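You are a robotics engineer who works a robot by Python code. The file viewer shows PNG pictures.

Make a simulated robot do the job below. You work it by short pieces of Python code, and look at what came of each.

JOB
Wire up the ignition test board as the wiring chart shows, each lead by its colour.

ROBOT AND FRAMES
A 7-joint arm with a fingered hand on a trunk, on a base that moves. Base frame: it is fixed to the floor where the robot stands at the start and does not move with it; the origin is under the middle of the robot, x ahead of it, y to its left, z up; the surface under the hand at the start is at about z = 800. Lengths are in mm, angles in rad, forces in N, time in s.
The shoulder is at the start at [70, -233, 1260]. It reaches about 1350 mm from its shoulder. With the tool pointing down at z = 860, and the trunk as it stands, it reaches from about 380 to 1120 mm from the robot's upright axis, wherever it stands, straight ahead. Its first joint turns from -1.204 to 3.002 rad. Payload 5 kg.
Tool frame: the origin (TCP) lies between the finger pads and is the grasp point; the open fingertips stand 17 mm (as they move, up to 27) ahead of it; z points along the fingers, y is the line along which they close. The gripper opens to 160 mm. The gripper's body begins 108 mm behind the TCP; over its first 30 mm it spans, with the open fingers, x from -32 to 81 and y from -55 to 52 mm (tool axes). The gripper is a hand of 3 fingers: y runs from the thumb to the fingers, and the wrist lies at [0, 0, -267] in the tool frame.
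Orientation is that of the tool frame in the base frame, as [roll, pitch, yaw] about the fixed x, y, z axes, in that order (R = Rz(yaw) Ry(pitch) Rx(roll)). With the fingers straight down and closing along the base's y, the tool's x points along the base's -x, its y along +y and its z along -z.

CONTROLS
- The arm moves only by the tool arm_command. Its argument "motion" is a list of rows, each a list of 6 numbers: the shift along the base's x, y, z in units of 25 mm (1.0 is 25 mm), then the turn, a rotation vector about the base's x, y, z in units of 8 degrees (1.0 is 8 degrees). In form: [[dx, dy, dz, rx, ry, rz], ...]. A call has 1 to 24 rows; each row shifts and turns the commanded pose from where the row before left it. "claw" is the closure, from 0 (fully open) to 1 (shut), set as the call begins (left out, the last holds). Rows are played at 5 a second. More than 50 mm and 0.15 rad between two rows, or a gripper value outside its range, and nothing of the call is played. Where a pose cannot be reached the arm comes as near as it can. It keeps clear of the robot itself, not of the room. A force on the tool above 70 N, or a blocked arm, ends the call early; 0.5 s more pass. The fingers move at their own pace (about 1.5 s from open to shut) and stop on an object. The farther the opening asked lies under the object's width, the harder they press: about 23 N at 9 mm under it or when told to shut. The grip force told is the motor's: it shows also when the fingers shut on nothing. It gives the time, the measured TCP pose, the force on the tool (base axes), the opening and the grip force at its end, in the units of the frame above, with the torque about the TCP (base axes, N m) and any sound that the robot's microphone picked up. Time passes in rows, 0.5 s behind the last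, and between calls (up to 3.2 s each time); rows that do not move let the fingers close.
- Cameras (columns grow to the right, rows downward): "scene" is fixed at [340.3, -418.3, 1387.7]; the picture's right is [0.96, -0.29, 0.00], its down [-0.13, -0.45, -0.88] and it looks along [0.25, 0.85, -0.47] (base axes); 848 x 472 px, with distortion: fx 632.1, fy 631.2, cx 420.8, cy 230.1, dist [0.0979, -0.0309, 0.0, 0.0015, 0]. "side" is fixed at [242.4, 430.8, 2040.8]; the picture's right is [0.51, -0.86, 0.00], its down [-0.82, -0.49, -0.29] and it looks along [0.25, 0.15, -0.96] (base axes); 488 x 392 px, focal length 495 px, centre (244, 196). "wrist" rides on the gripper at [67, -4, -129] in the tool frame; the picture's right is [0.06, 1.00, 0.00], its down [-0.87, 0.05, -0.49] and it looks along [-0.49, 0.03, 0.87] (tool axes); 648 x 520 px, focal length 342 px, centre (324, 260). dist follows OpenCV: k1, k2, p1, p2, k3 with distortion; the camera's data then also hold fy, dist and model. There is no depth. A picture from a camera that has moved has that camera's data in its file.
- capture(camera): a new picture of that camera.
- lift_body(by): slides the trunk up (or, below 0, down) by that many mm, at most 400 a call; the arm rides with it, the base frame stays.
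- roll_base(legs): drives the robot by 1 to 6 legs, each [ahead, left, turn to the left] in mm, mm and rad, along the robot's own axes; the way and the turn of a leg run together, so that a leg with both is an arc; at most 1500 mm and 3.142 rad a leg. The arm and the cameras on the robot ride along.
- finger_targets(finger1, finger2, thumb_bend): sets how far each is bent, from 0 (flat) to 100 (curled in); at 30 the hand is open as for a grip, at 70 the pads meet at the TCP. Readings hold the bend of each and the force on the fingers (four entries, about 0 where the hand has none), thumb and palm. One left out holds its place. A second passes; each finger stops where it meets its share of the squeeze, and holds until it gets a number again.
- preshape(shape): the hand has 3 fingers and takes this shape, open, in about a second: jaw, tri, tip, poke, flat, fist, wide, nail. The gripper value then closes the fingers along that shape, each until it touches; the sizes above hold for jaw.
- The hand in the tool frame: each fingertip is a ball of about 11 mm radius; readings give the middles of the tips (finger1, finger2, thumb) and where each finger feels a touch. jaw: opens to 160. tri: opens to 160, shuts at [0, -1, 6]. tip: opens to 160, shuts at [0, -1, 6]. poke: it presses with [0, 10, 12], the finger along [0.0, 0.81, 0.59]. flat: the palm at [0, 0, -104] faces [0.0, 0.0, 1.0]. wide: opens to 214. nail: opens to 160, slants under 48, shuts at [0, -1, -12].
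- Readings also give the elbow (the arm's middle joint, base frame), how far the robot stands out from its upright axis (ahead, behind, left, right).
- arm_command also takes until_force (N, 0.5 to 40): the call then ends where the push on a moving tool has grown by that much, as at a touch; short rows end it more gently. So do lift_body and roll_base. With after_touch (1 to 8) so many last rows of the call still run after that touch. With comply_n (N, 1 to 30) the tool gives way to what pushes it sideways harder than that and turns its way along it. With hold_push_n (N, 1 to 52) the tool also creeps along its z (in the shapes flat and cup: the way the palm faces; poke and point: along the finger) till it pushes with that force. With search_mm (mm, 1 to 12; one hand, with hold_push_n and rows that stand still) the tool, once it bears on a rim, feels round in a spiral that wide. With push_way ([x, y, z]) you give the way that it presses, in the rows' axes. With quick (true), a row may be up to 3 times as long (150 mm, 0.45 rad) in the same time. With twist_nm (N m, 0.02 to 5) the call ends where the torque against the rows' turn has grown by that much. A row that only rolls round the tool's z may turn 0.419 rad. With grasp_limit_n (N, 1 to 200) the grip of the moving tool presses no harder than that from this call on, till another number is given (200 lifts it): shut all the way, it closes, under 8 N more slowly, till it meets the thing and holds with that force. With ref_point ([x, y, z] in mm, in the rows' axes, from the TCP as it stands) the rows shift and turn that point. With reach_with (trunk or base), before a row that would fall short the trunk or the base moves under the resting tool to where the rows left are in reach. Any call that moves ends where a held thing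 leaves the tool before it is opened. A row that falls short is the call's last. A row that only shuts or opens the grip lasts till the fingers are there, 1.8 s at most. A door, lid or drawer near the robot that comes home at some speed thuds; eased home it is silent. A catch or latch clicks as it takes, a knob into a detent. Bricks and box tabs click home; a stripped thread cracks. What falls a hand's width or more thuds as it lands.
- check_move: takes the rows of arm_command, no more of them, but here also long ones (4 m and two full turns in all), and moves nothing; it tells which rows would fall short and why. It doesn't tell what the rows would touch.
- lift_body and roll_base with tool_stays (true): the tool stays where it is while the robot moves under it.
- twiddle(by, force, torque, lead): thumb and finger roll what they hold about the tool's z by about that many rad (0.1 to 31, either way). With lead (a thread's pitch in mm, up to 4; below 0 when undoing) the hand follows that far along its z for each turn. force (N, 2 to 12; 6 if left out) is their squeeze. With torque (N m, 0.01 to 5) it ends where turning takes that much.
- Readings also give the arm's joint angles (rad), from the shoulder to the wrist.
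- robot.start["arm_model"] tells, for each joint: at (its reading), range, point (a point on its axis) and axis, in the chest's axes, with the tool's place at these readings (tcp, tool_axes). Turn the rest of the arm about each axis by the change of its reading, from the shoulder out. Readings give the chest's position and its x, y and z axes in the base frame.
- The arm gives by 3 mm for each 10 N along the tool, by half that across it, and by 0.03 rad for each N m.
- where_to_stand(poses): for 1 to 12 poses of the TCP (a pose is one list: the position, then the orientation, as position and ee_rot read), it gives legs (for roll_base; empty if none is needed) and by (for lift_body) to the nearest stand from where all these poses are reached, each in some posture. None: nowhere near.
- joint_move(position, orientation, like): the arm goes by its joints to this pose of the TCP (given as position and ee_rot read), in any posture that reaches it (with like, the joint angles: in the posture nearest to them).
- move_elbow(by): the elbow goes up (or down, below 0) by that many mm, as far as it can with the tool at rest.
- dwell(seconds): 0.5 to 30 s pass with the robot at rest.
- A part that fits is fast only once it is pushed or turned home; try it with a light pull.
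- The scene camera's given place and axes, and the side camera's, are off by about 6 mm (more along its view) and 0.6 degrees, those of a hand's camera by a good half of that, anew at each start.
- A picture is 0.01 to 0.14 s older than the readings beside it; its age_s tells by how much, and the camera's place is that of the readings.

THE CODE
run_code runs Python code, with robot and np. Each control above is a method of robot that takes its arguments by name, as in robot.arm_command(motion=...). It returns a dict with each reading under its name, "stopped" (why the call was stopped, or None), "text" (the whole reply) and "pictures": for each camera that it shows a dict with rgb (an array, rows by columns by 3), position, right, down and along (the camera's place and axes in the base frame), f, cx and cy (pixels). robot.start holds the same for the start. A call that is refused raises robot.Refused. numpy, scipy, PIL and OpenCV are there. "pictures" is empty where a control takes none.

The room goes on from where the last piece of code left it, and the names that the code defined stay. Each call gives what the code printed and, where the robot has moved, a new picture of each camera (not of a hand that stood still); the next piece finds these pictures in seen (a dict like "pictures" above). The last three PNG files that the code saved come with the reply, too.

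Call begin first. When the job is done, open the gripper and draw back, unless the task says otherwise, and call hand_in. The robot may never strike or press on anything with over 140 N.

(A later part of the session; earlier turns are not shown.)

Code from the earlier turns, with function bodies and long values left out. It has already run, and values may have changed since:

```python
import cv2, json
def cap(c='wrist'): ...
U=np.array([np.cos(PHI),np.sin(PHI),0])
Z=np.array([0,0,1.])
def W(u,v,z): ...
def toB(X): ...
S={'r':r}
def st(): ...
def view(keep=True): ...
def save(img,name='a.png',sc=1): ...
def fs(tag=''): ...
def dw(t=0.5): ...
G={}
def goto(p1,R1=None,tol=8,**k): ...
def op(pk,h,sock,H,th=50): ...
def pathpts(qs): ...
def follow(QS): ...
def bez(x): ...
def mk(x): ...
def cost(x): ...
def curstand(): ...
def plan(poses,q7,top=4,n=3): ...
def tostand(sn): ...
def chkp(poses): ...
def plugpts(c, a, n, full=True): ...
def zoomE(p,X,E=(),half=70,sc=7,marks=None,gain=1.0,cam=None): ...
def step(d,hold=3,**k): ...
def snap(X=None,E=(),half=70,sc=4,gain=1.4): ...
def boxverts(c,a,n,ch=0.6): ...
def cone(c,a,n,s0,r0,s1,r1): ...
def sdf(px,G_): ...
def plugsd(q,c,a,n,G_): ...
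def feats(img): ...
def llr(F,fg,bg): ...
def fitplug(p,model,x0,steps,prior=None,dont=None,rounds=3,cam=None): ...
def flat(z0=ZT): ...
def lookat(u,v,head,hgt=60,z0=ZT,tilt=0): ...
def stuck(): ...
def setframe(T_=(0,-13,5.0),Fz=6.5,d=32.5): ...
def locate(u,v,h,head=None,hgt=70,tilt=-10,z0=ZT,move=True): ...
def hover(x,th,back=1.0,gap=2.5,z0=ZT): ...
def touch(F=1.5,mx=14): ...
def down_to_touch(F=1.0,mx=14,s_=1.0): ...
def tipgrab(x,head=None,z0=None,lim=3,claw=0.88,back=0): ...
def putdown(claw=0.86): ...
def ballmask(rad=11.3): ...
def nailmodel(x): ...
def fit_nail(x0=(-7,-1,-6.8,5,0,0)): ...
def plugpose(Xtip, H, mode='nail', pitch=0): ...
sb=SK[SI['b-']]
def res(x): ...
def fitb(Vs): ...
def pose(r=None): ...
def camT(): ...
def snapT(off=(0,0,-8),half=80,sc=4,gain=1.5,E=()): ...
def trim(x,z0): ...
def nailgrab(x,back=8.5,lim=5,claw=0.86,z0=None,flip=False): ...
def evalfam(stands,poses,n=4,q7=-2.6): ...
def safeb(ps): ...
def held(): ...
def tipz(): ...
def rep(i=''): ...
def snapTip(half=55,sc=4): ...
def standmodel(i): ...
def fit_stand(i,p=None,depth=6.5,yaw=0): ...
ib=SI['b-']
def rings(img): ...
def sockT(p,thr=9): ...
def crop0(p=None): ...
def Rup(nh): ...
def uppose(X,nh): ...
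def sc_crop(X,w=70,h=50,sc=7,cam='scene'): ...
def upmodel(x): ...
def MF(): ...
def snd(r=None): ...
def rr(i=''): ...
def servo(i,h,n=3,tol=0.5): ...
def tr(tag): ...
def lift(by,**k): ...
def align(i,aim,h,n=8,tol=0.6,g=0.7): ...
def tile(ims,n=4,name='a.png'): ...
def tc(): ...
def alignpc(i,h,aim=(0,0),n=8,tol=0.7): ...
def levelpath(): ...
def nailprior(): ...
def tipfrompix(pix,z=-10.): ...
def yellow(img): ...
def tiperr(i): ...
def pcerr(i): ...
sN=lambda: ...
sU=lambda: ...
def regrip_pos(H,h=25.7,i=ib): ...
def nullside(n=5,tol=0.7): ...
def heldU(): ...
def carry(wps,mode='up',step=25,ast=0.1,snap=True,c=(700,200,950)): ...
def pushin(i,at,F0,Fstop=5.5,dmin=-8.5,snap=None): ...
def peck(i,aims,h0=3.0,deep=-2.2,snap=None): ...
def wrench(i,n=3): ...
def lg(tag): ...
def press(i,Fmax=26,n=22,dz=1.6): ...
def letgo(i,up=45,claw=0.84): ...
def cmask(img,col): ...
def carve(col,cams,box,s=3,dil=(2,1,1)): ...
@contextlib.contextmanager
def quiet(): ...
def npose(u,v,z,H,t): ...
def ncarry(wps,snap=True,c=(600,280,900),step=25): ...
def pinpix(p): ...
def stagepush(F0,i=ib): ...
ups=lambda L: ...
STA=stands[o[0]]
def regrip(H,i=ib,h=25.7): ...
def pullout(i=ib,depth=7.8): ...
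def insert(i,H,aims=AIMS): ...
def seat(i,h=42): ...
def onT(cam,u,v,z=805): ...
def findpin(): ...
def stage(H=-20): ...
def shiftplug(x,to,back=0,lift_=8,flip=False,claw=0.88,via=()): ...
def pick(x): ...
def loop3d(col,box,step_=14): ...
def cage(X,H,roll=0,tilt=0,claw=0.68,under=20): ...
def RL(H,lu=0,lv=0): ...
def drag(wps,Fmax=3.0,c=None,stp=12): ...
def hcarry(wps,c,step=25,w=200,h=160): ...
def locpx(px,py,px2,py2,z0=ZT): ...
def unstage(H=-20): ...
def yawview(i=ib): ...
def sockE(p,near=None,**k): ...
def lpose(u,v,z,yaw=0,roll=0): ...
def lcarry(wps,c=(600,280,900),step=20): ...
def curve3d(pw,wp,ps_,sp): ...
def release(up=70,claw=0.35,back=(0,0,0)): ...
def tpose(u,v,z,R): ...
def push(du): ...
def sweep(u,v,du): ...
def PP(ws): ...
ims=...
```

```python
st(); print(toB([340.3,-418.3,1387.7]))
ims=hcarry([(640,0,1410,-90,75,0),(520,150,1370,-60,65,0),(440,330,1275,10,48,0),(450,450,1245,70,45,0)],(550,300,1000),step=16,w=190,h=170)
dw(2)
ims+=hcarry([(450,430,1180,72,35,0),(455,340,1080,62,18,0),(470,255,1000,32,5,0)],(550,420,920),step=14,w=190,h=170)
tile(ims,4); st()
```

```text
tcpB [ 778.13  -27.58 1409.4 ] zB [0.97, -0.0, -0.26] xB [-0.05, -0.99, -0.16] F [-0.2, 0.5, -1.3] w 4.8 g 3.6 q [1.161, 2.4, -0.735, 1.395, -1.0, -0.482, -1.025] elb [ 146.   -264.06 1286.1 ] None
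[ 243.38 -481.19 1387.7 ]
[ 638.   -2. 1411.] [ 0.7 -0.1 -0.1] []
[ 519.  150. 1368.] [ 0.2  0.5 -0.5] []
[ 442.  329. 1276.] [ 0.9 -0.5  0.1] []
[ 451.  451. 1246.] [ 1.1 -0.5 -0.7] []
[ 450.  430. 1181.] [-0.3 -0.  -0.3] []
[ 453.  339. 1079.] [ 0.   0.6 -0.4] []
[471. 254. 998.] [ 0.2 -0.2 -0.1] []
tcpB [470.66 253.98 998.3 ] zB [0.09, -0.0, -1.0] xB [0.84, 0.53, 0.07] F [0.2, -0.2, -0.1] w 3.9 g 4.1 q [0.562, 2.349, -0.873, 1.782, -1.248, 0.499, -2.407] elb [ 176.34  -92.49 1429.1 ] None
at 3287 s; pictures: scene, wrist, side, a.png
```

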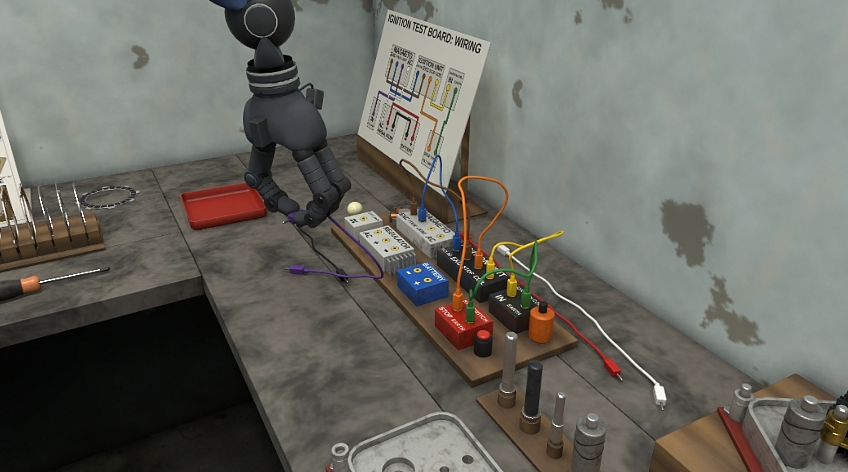

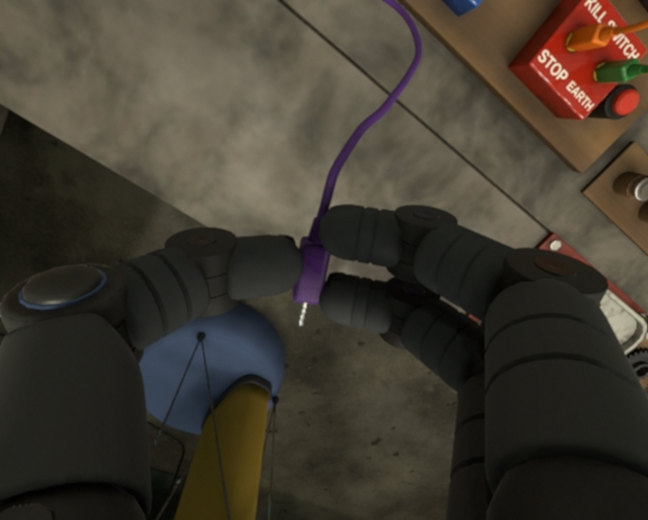

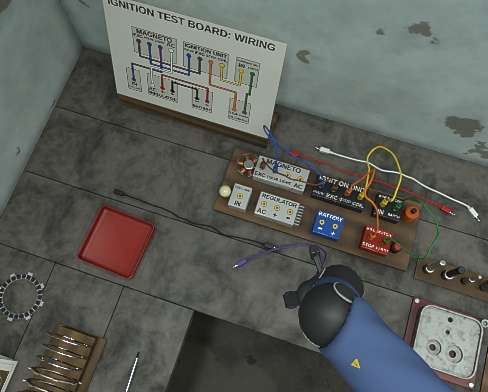

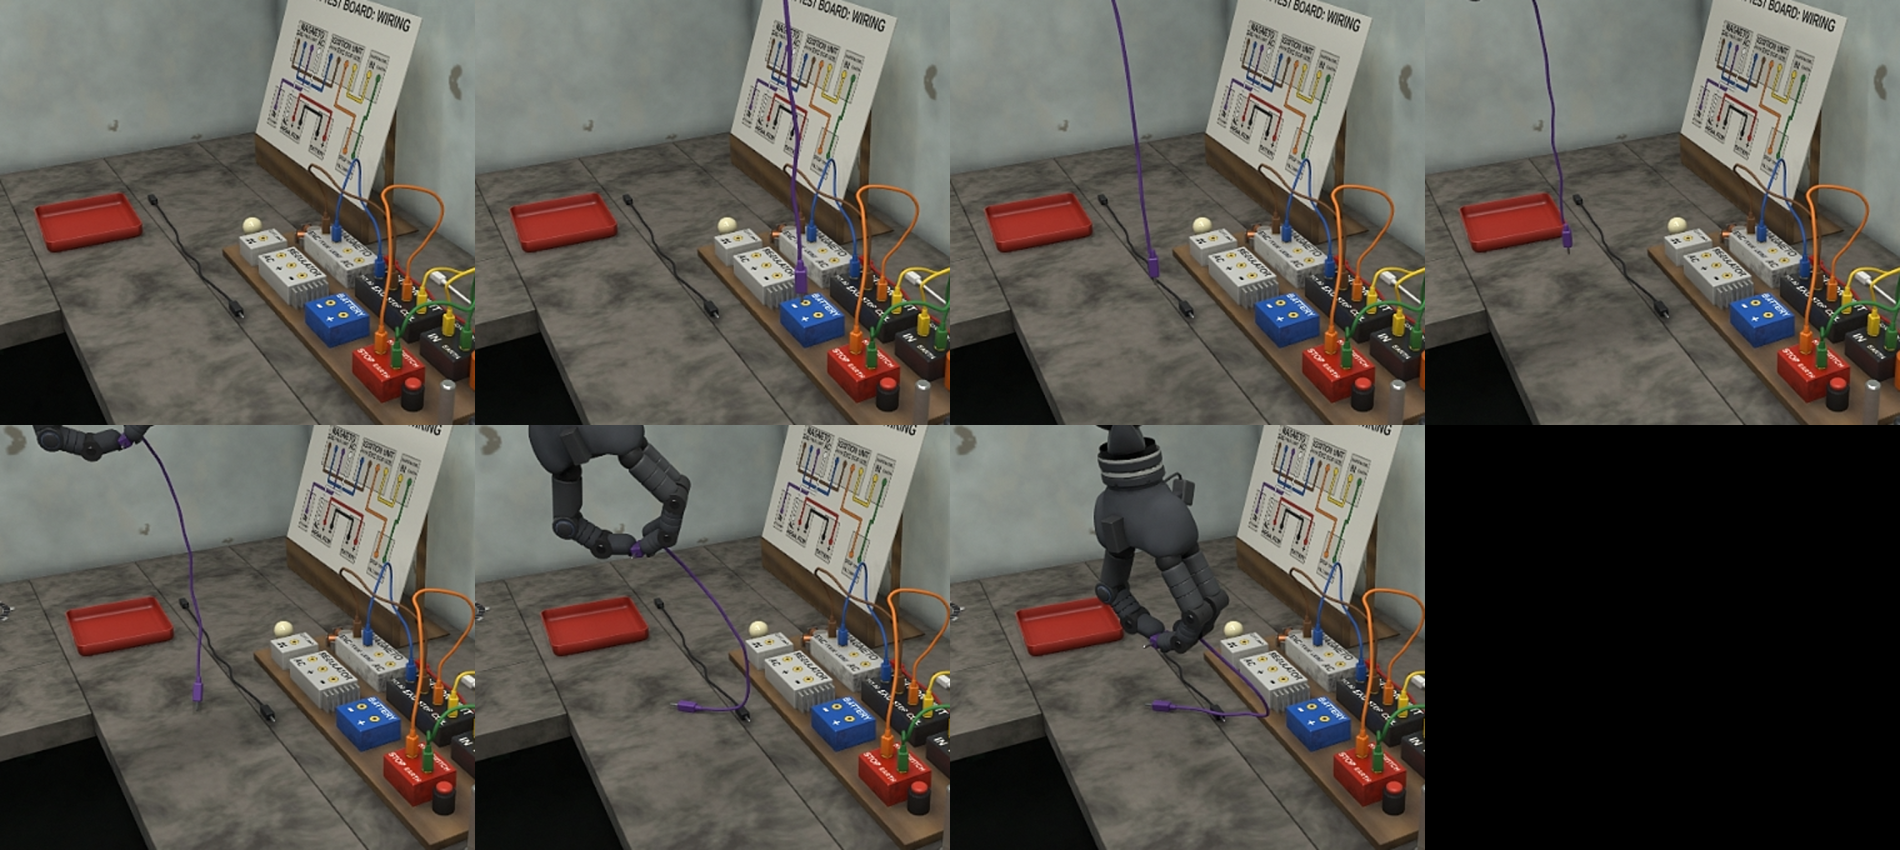

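```python
im=fit_nail((-5,-1.5,-7,8,0,0)); print(G['c'],G['a'],G['n'],G['tip']); fs()
tile([im,snapT((-5,0,-7),45,7)],2)
```

```text
in hand [-5.75 -1.76 -6.99  7.03 -0.8   1.8 ] tip [-32.05  -4.99  -7.45] 0.99 0.0
[-5.75 -1.76 -6.99] [-0.99 -0.12 -0.02] [-0.12  0.99  0.03] [-32.05  -4.99  -7.45]
 [74.0, 73.0, 59.0] [[15.7, 10.4, -12.1], [-14.9, 12.1, -11.2], [0.4, -16.9, -12.8]] [2.5, 2.7, 0.0, 0.0, 4.6, 0.0] 3.9 4.1
at 3287 s; pictures: a.png
```

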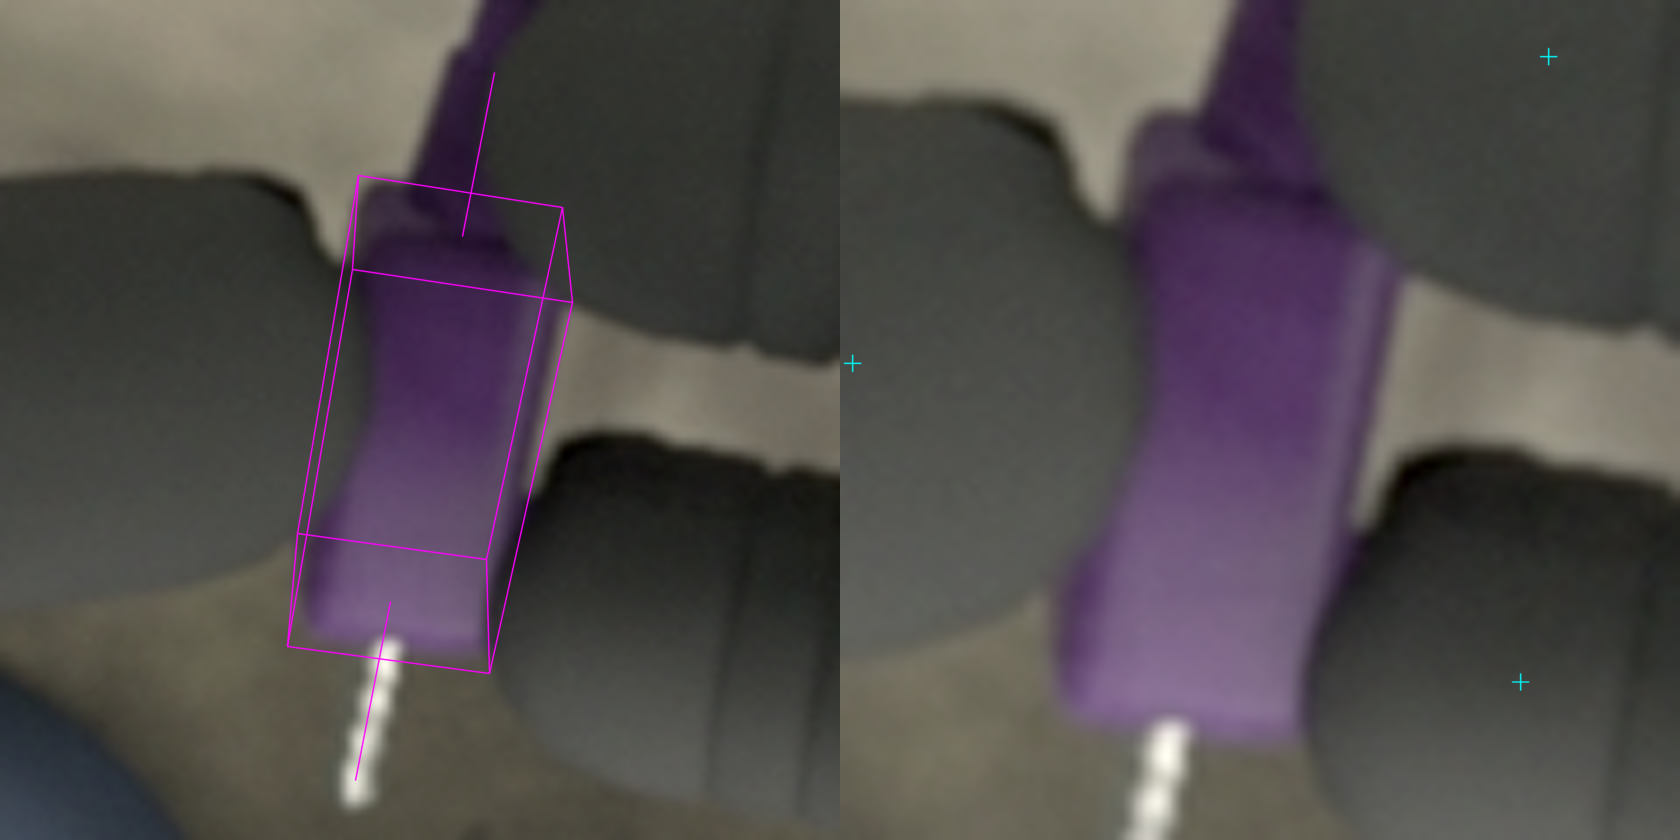

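```python
G['a']=np.array([-np.cos(np.radians(7.)),-np.sin(np.radians(7.)),0]);G['tip']=np.array([-32.,-5,-11.])
ims=ncarry([(460,250,990,15,20),(480,255,990,5,50)])
ims+=lcarry([(520,250,985,0,35),(570,252,925,0,32),(600,258,890,0,20),(631,260,859,0,0)])[1::2]
ims.append(findpin()); tile(ims,4); fs()
```

```text
pin [300.02 323.3 ] 25.75 pitch 14.4 [-30.27  -5.14 -12.81]
 [74.0, 73.0, 59.0] [[15.7, 10.4, -12.1], [-14.9, 12.1, -11.2], [0.4, -16.1, -12.9]] [2.2, 3.1, 0.0, 0.0, 5.0, 0.0] 3.8 5.3
at 3299 s; pictures: scene, wrist, side, a.png
```

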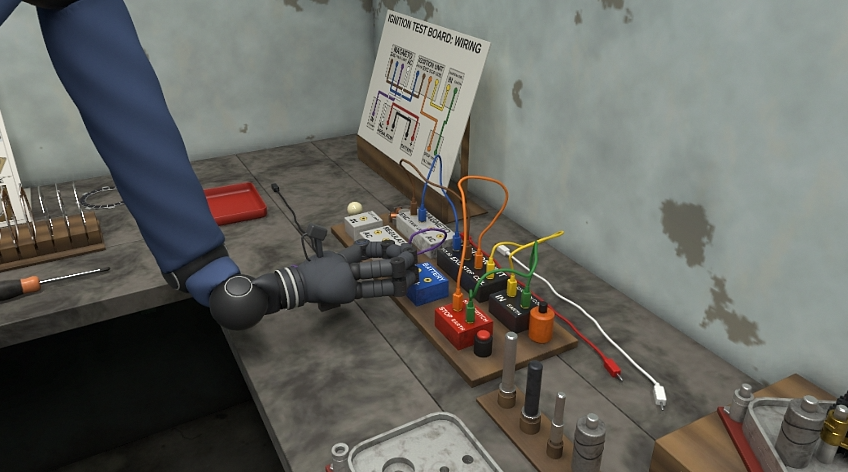

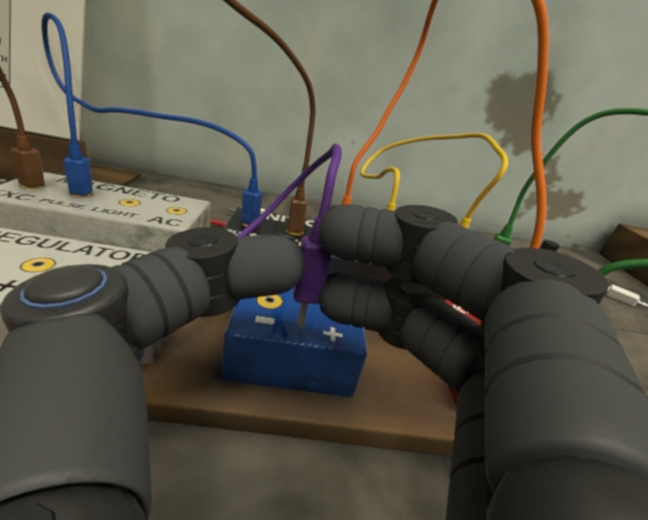

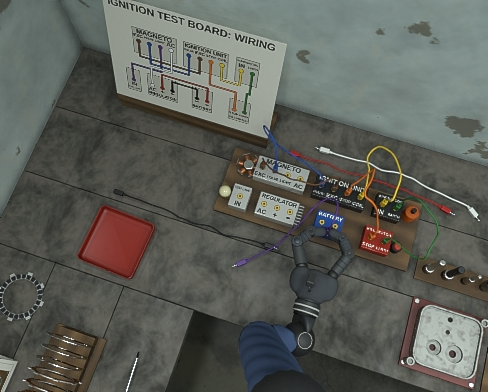

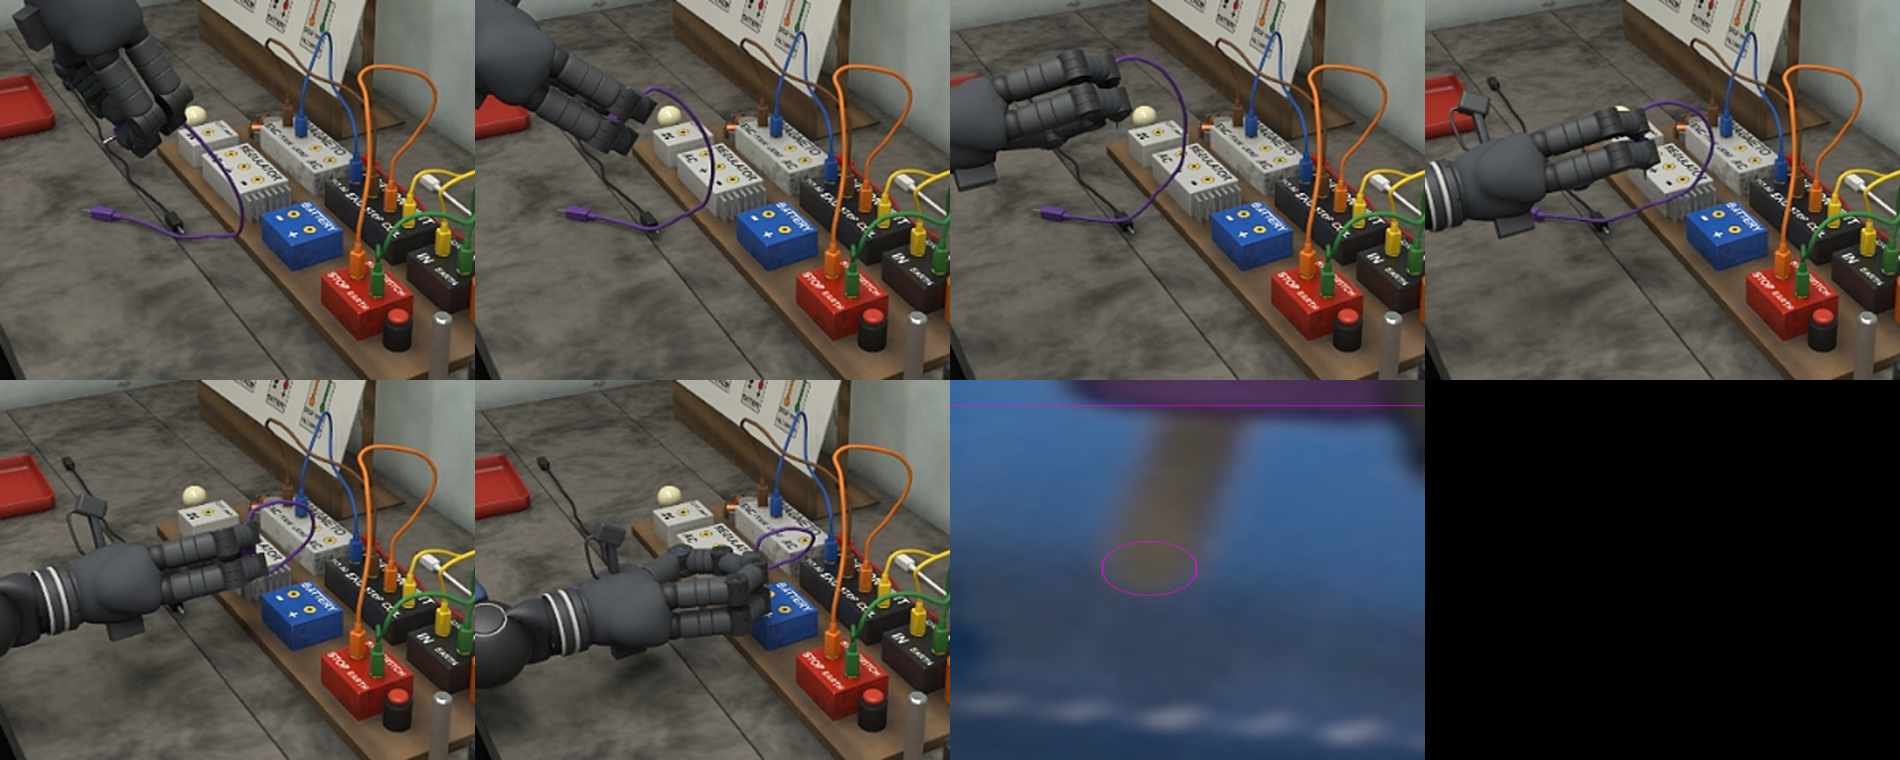

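```python
with quiet(): goto(*plugpose(sb+Z*12-U*8,0),step=15); goto(*plugpose(sb+Z*7,0),step=15)
ok,ims,F0,at=peck(ib,[(0,0),(-2,0),(2,0),(4,0),(0,1.8),(0,-1.8)],snap=sN); print(ok,at)
if ok: ims.append(stagepush(F0)); fs(); print(S['r'].get('touch'))
tile([cv2.resize(i_,(475,475)) for i_ in ims[-3:]]+[sc_crop(sb+Z*15,30,30,8)],4)
```

```text
aim (0, 0) at [ 0.4 -0.3  2.6]: [-1.8  0.2  3.5] F0.5 [-2.2 -0.5  3.4] F-0.0 [ 0.7 -0.1  0.9] F0.2 [-0.8  0.2  0.3] F0.2 [-0.7  0.2  0.2] F0.1 [ 0.  -0.5 -1.7] F1.8 [-0.1 -0.2 -2. ] F3.0 [-0.1 -0.4 -2.4] F4.3
aim (-2, 0) at [-1.8 -0.2  2.3]: [-2.8 -0.4  2.1] F-0.2 [-2.7  0.2  0.9] F0.2 [-1.9  0.2 -0.5] F1.2 [-2.1 -0.2 -0.9] F2.2 [-1.7  0.1 -1.5] F3.1 [-2.   0.4 -1.8] F5.3
aim (2, 0) at [2.2 0.4 2.9]: [ 3.3 -0.5  1.2] F-0.2 [ 1.  -0.   2.2] F-0.0 [ 3.5  0.1 -0.3] F3.0
aim (4, 0) at [4.3 0.2 3.3]: [ 4.3 -1.3  2. ] F-0.4 [ 2.  -0.3  2.1] F-0.3 [ 4.  -0.5  1.3] F-0.0 [ 2.6 -0.4  1.5] F3.2
aim (0, 1.8) at [0.3 1.8 2.6]: [2.4 1.3 0.7] F-0.1 [1.8 1.7 0.3] F-0.5 [1.9 2.1 0. ] F2.5
aim (0, -1.8) at [ 0.4 -1.6  3. ]: [ 0.8 -1.   1.9] F-0.2 [-0.1 -1.3  1.5] F0.4 [ 1.2 -1.8 -0.8] F0.7 [ 0.9 -1.6 -0.9] F2.0 [-1.7 -1.6 -0.3] F2.7
False None
at 3358 s; pictures: scene, wrist, side, a.png
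```

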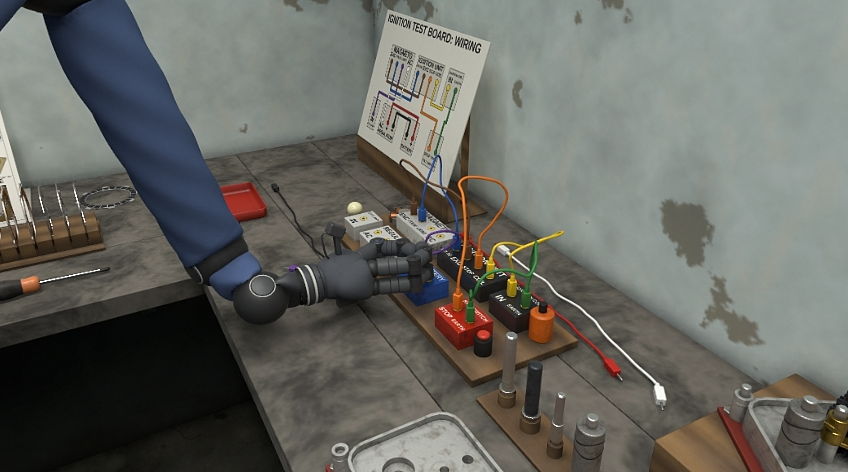

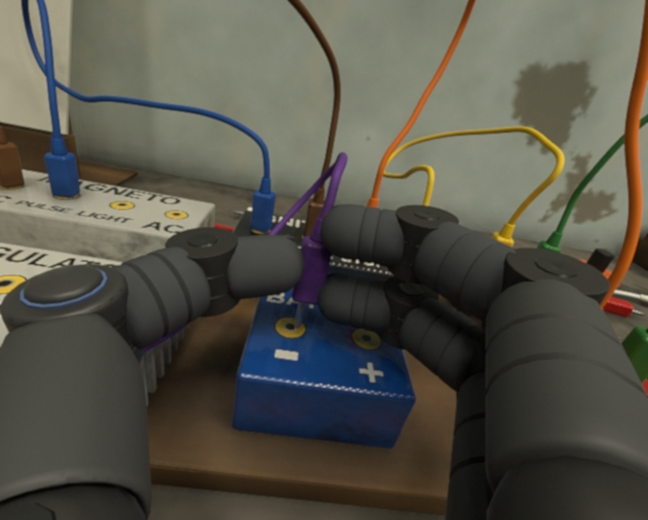

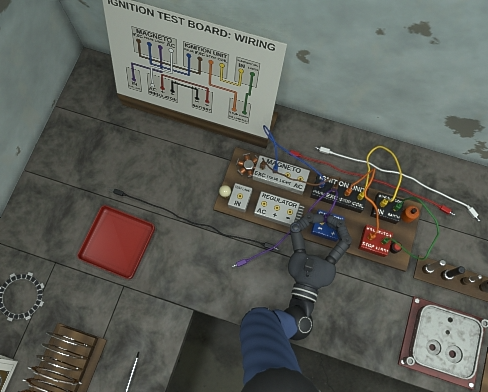

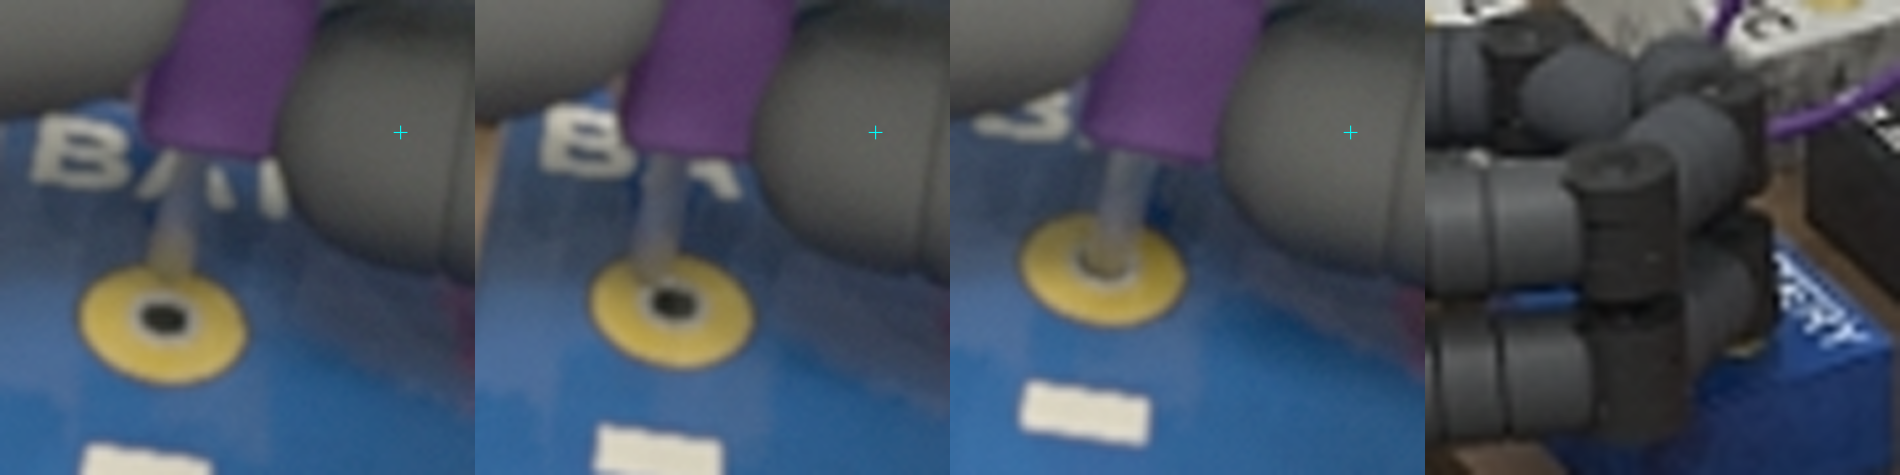

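```python
import inspect
st(); fs(); print(G)
save(cap('scene')['rgb'],'a.png',2); save(view(False)['rgb'],'b.png',1.5); save(cap('side')['rgb'],'c.png',2.5)
```

```text
tcpB [672.03 272.51 878.6 ] zB [1.0, -0.0, 0.0] xB [-0.0, 0.13, 0.99] F [0.1, -0.2, -0.2] w 3.7 g 4.7 q [-0.644, 2.215, -0.799, 1.855, -1.096, -1.15, -0.654] elb [ 246.95  292.81 1337.1 ] None
 [74.0, 74.0, 59.0] [[15.0, 10.8, -10.6], [-14.9, 12.1, -11.2], [0.4, -15.7, -12.0]] [1.8, 3.7, 0.1, 0.0, 5.3, 0.0] 3.7 4.7
{'T': array([  0. , -14.5,   4.5]), 'Rp': array([[ 0.88,  0.48, -0.03],
       [-0.48,  0.88, -0.05],
       [ 0.  ,  0.06,  1.  ]]), 'c': array([-5.75, -1.76, -6.99]), 'Rpw': array([[-0.18,  0.95,  0.27],
       [ 0.53,  0.32, -0.78],
       [-0.83,  0.  , -0.56]]), 'th': 56, 'x': array([505.99, 209.29, 276.64]), 'gap': 2.5, 'a': array([-0.99, -0.12,  0.  ]), 'n': array([-0.12,  0.99,  0.03]), 'tip': array([-30.27,  -5.14, -12.81]), 'pc': array([ 7.5 , -0.65,  5.4 ]), 'ray': array([-0.64, -0.03,  0.77]), 'pitch': 14.374999999999998}
at 3358 s; pictures: a.png, b.png, c.png
```

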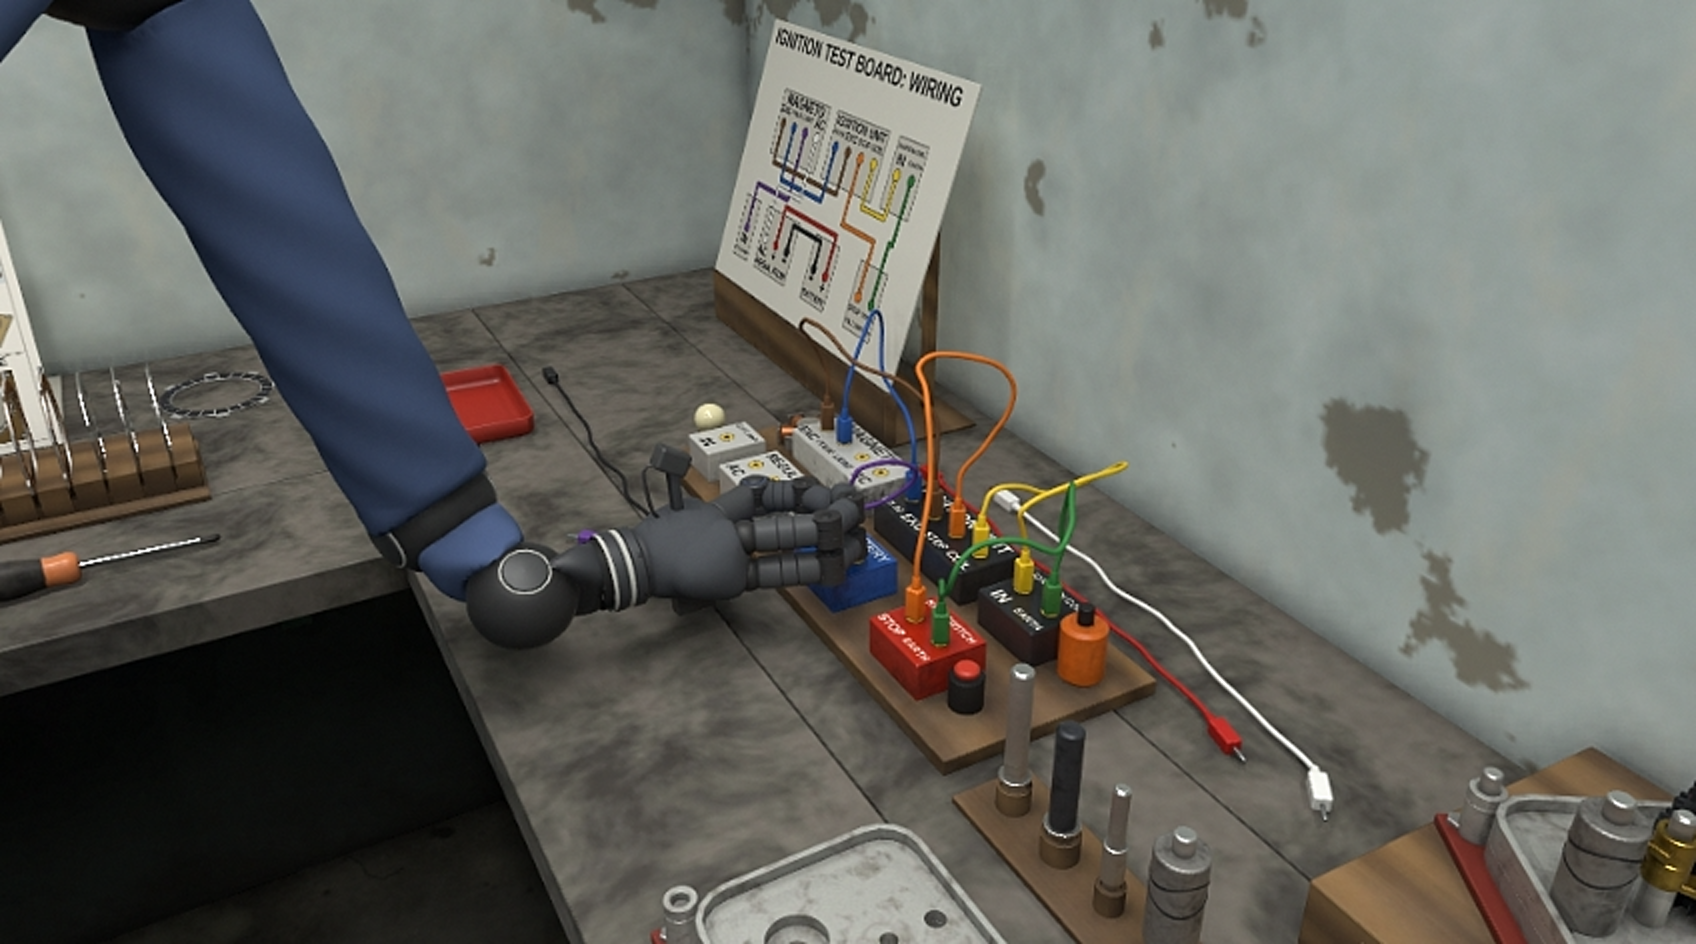

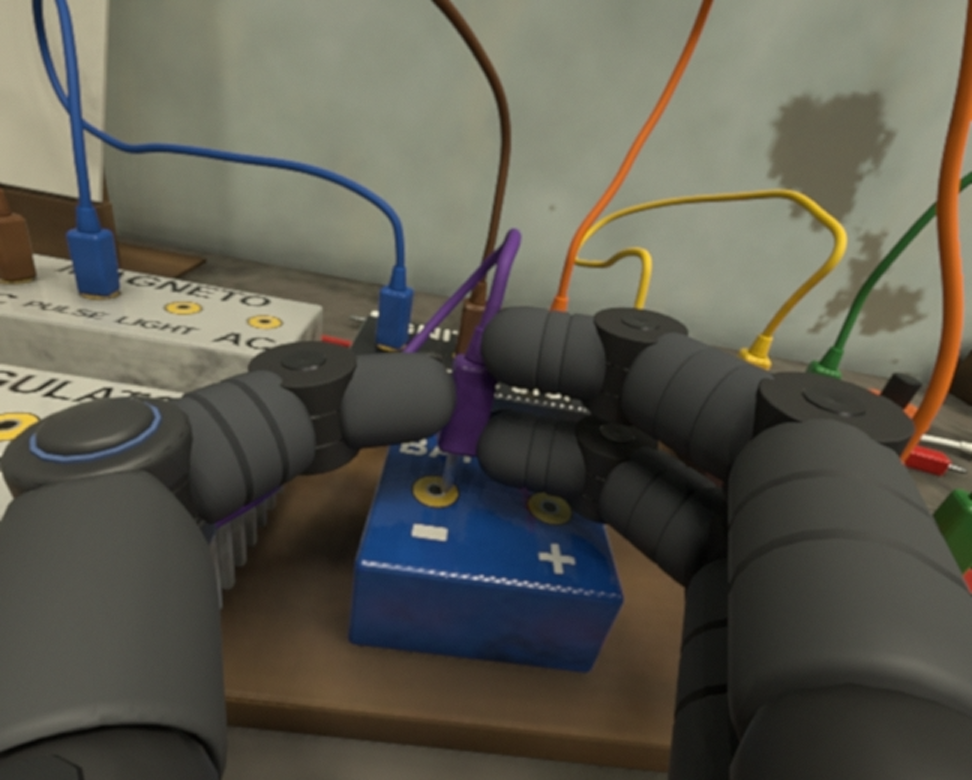

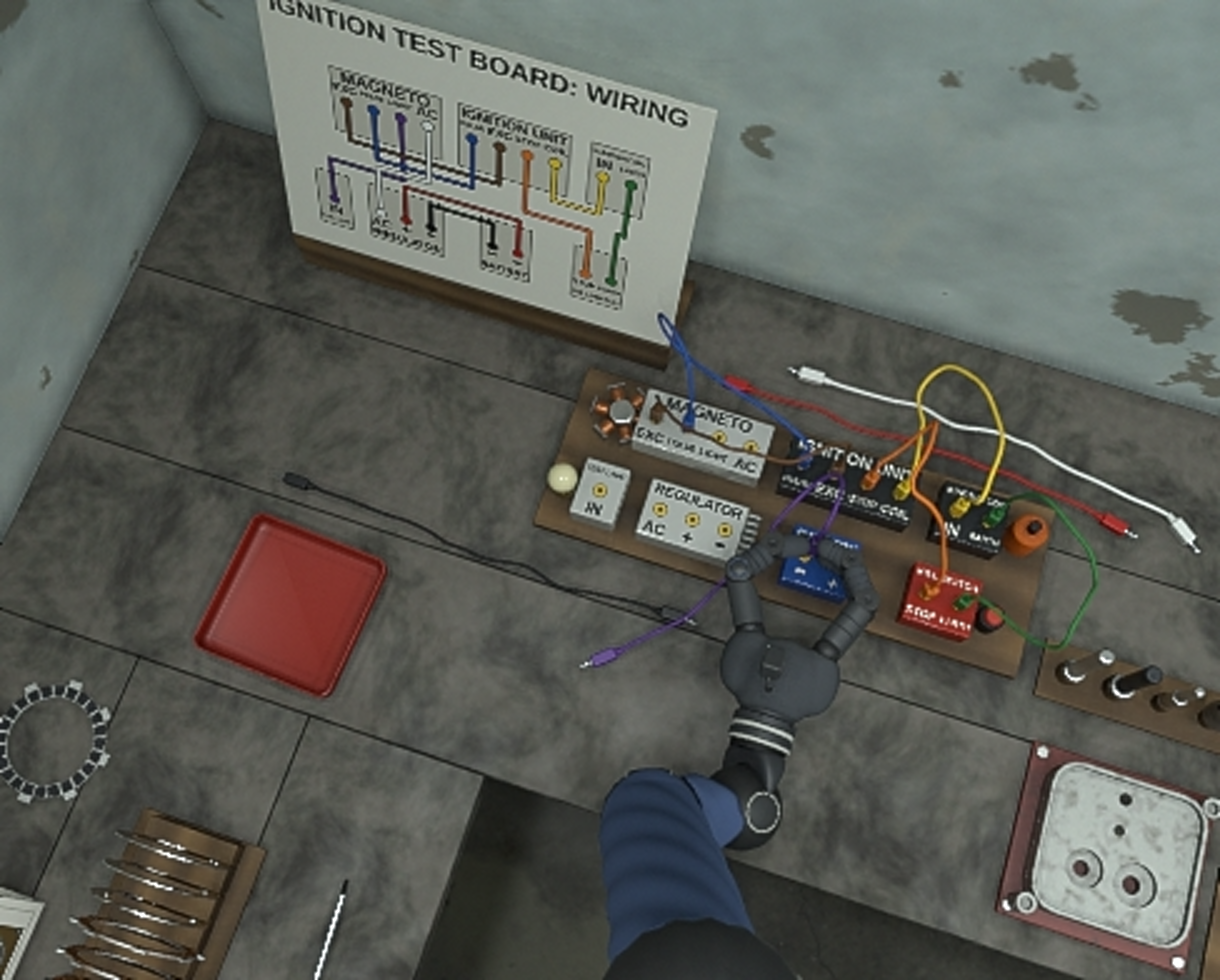

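```python
step(Z*8,1)
ims=lcarry([(631,260,868,0,0),(600,258,895,0,20),(570,252,925,0,32),(520,250,985,0,35)])
ims2=ncarry([(480,255,990,5,50),(460,250,990,15,20)])
st(); fs()
tile(ims[1::2]+ims2,3)
```

```text
tcpB [493.66 252.45 987.4 ] zB [0.33, 0.1, -0.94] xB [0.91, 0.24, 0.34] F [0.7, -0.5, -0.2] w 3.5 g 4.7 q [0.768, 2.353, -0.944, 1.92, -1.182, 0.185, -2.037] elb [ 173.57 -155.44 1384.1 ] None
 [74.0, 74.0, 59.0] [[15.0, 10.8, -10.6], [-14.9, 12.1, -11.2], [0.2, -15.4, -12.9]] [1.5, 3.6, 0.0, 0.1, 5.1, 0.1] 3.5 4.7
at 3369 s; pictures: scene, wrist, side, a.png
```

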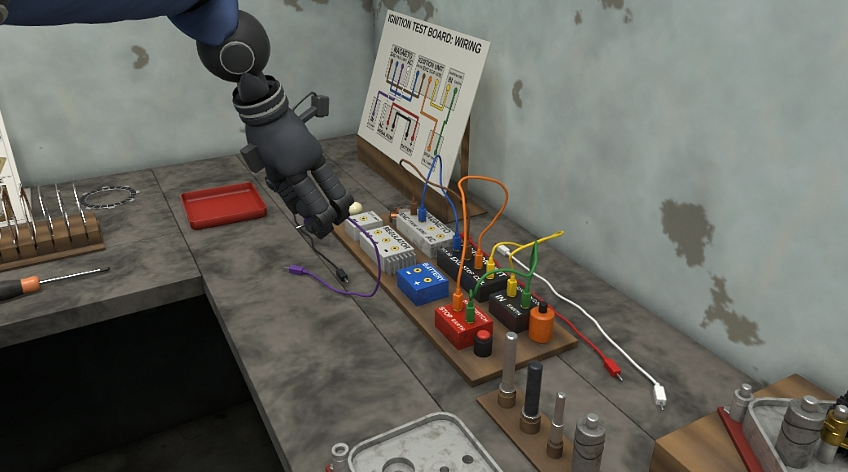

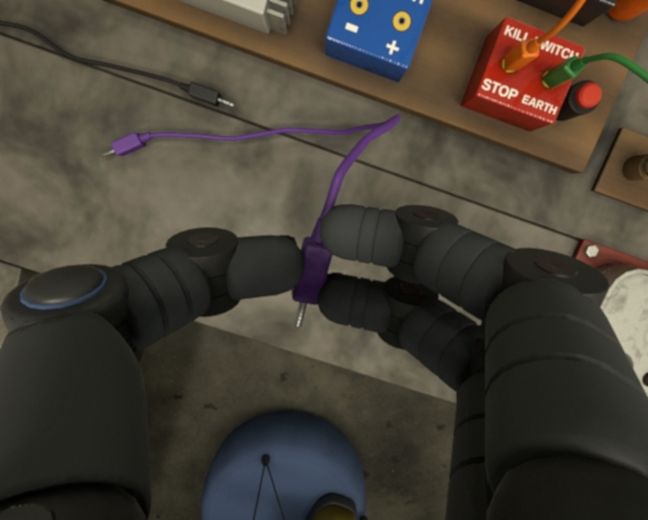

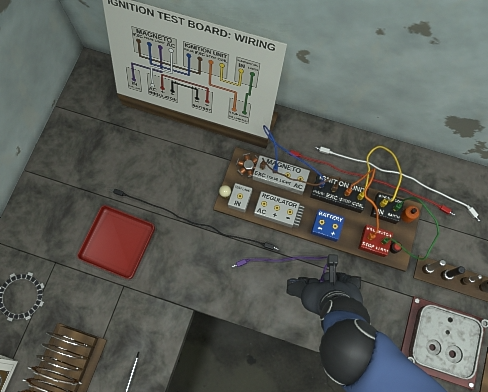

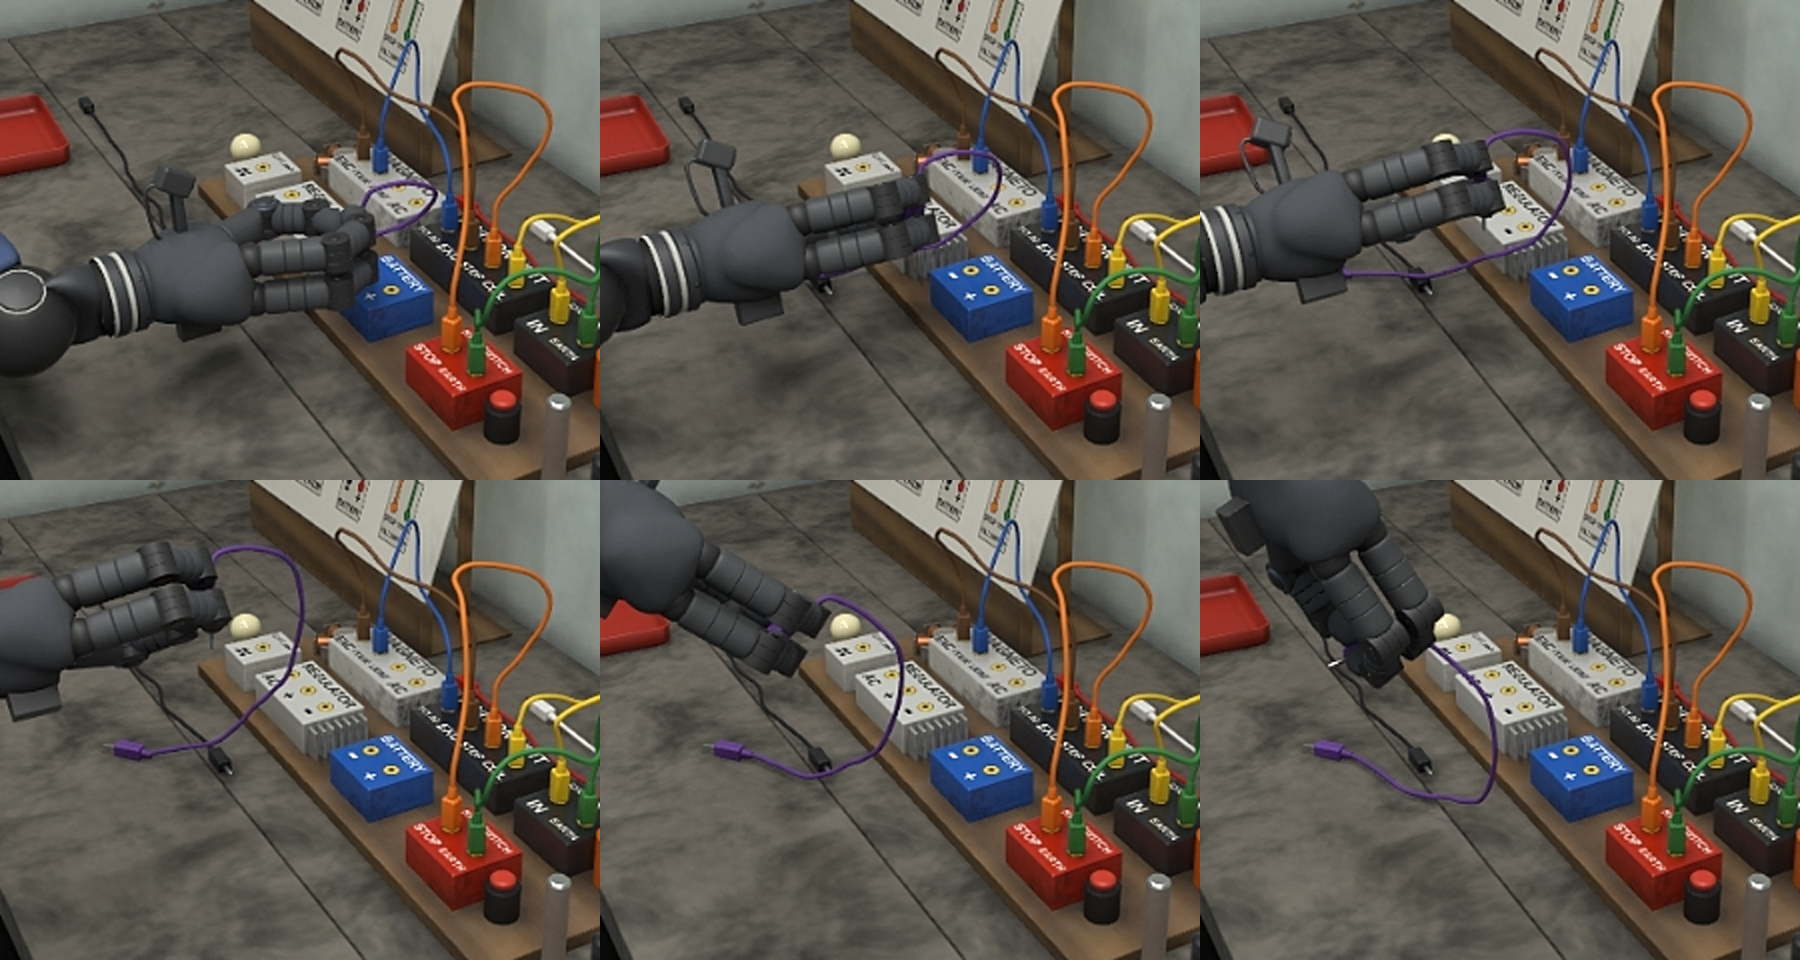

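```python
ims=hcarry([(470,210,930,40,0,0),(455,165,860,55,0,0),(450,150,815,58,0,0)],(520,280,850))
putdown(); 
x,im=locate(446,143,238,hgt=60)
tile(ims+[im],4)
```

```text
[470. 213. 929.] [-0.4  0.3 -0.4] []
[455. 164. 864.] [-0.1 -0.3  0.4] []
[451. 150. 814.] [-0.3 -0.4  0.1] []
touch 10 [450.58 150.37 803.5 ] [0.15, 0.31, 2.9] [3.2, 3.4, 0.0, 0.0, 5.9, 0.0] [[10.9, 5.7, -3.3], [-14.0, 3.2, -12.3], [-3.3, -6.9, -10.2]]
open [70.0, 70.0, 55.0] [[15.0, 21.6, -11.6], [-15.3, 22.2, -11.2], [-0.4, -22.3, -14.0]] [0.8, 0.0, 0.0, 0.0, 0.1, 0.1] 23.0 0.1
plug [446.9  145.18 206.6 ] 1.0 0.01
at 3387 s; pictures: scene, wrist, side, a.png
```

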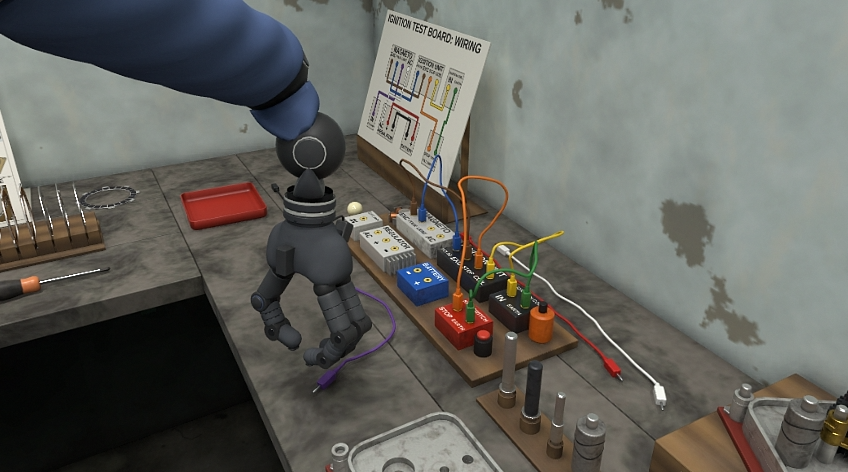

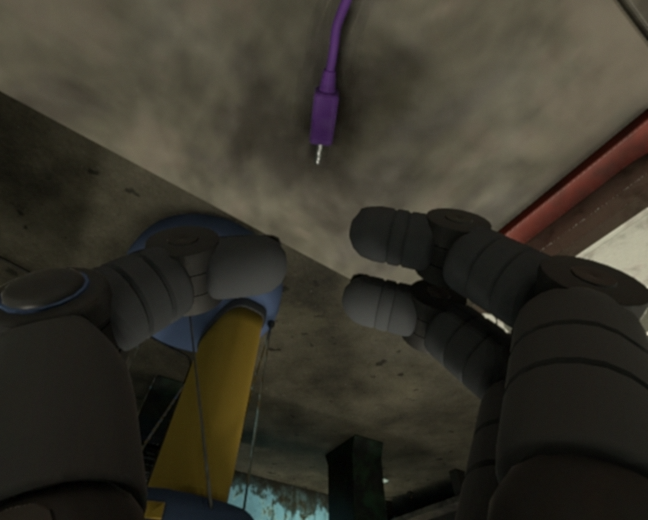

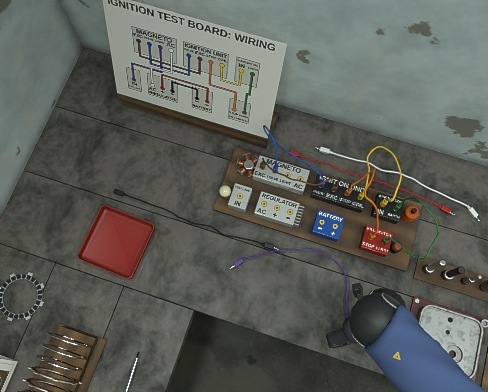

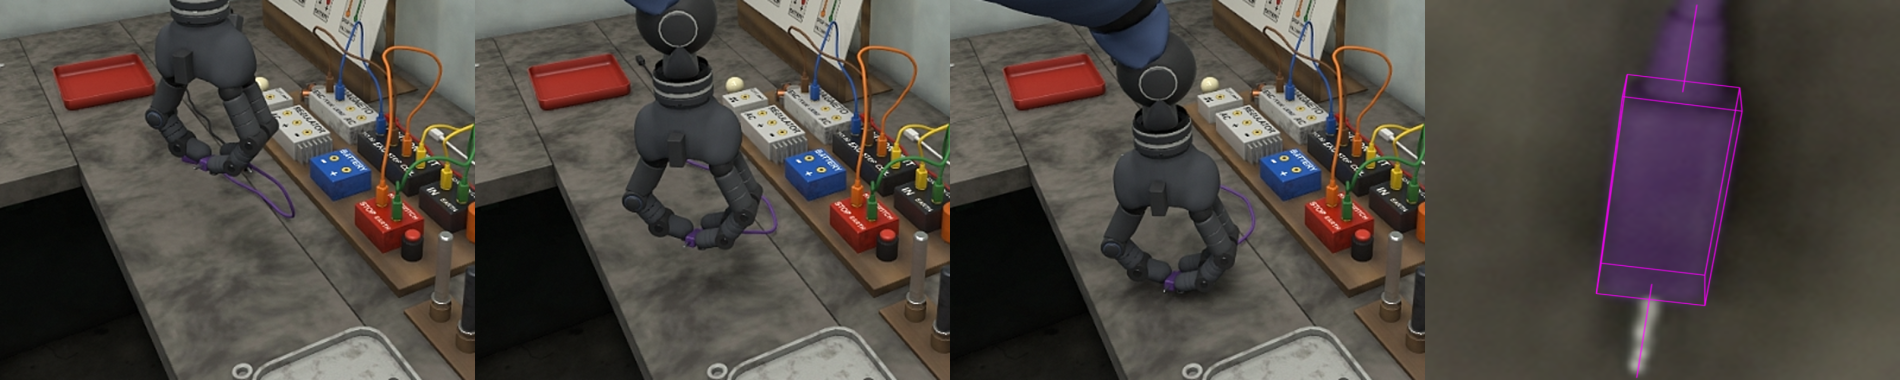

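```python
ims=nailgrab(x,back=10); print(G['c'],G['tip']); assert held(); nailprior()
tile(ims,3)
```

```text
trim [448.58 144.85 206.36] [ 1.7 -0.3 -0.2] 1.0 0.02
touch 7 [460.65 148.68 799.5 ] [-0.19, -0.48, 2.75] [0.9, 1.3, 0.0, 0.0, 0.8, 0.0] [[12.0, 18.1, -1.5], [-18.5, 18.6, -2.0], [-0.6, -22.5, -1.1]]
 [75.0, 73.0, 58.0] [[15.0, 8.0, -12.0], [-15.6, 15.2, -12.0], [0.0, -17.6, -12.7]] [2.5, 3.2, 0.0, 0.0, 5.6, 0.1] 5.9 4.9
[[12.2, 2.0, -9.6], [-16.2, 8.6, -8.1], [1.5, -9.0, -11.6]]
 [75.0, 73.0, 58.0] [[15.0, 8.0, -12.0], [-15.6, 15.2, -12.0], [0.0, -17.6, -12.7]] [1.9, 1.9, 0.0, 0.0, 5.0, 0.0] 5.7 5.1
[[11.6, 0.9, -12.6], [-16.7, 5.9, -12.0], [0.9, -8.1, -13.4]] None
in hand [-12.59  -0.76  -6.84  -6.73  -0.3   -3.26] tip [-38.91   2.33  -7.15] 1.0 0.0
[-12.59  -0.76  -6.84] [-38.91   2.33  -7.15]
at 3402 s; pictures: scene, wrist, side, a.png
```

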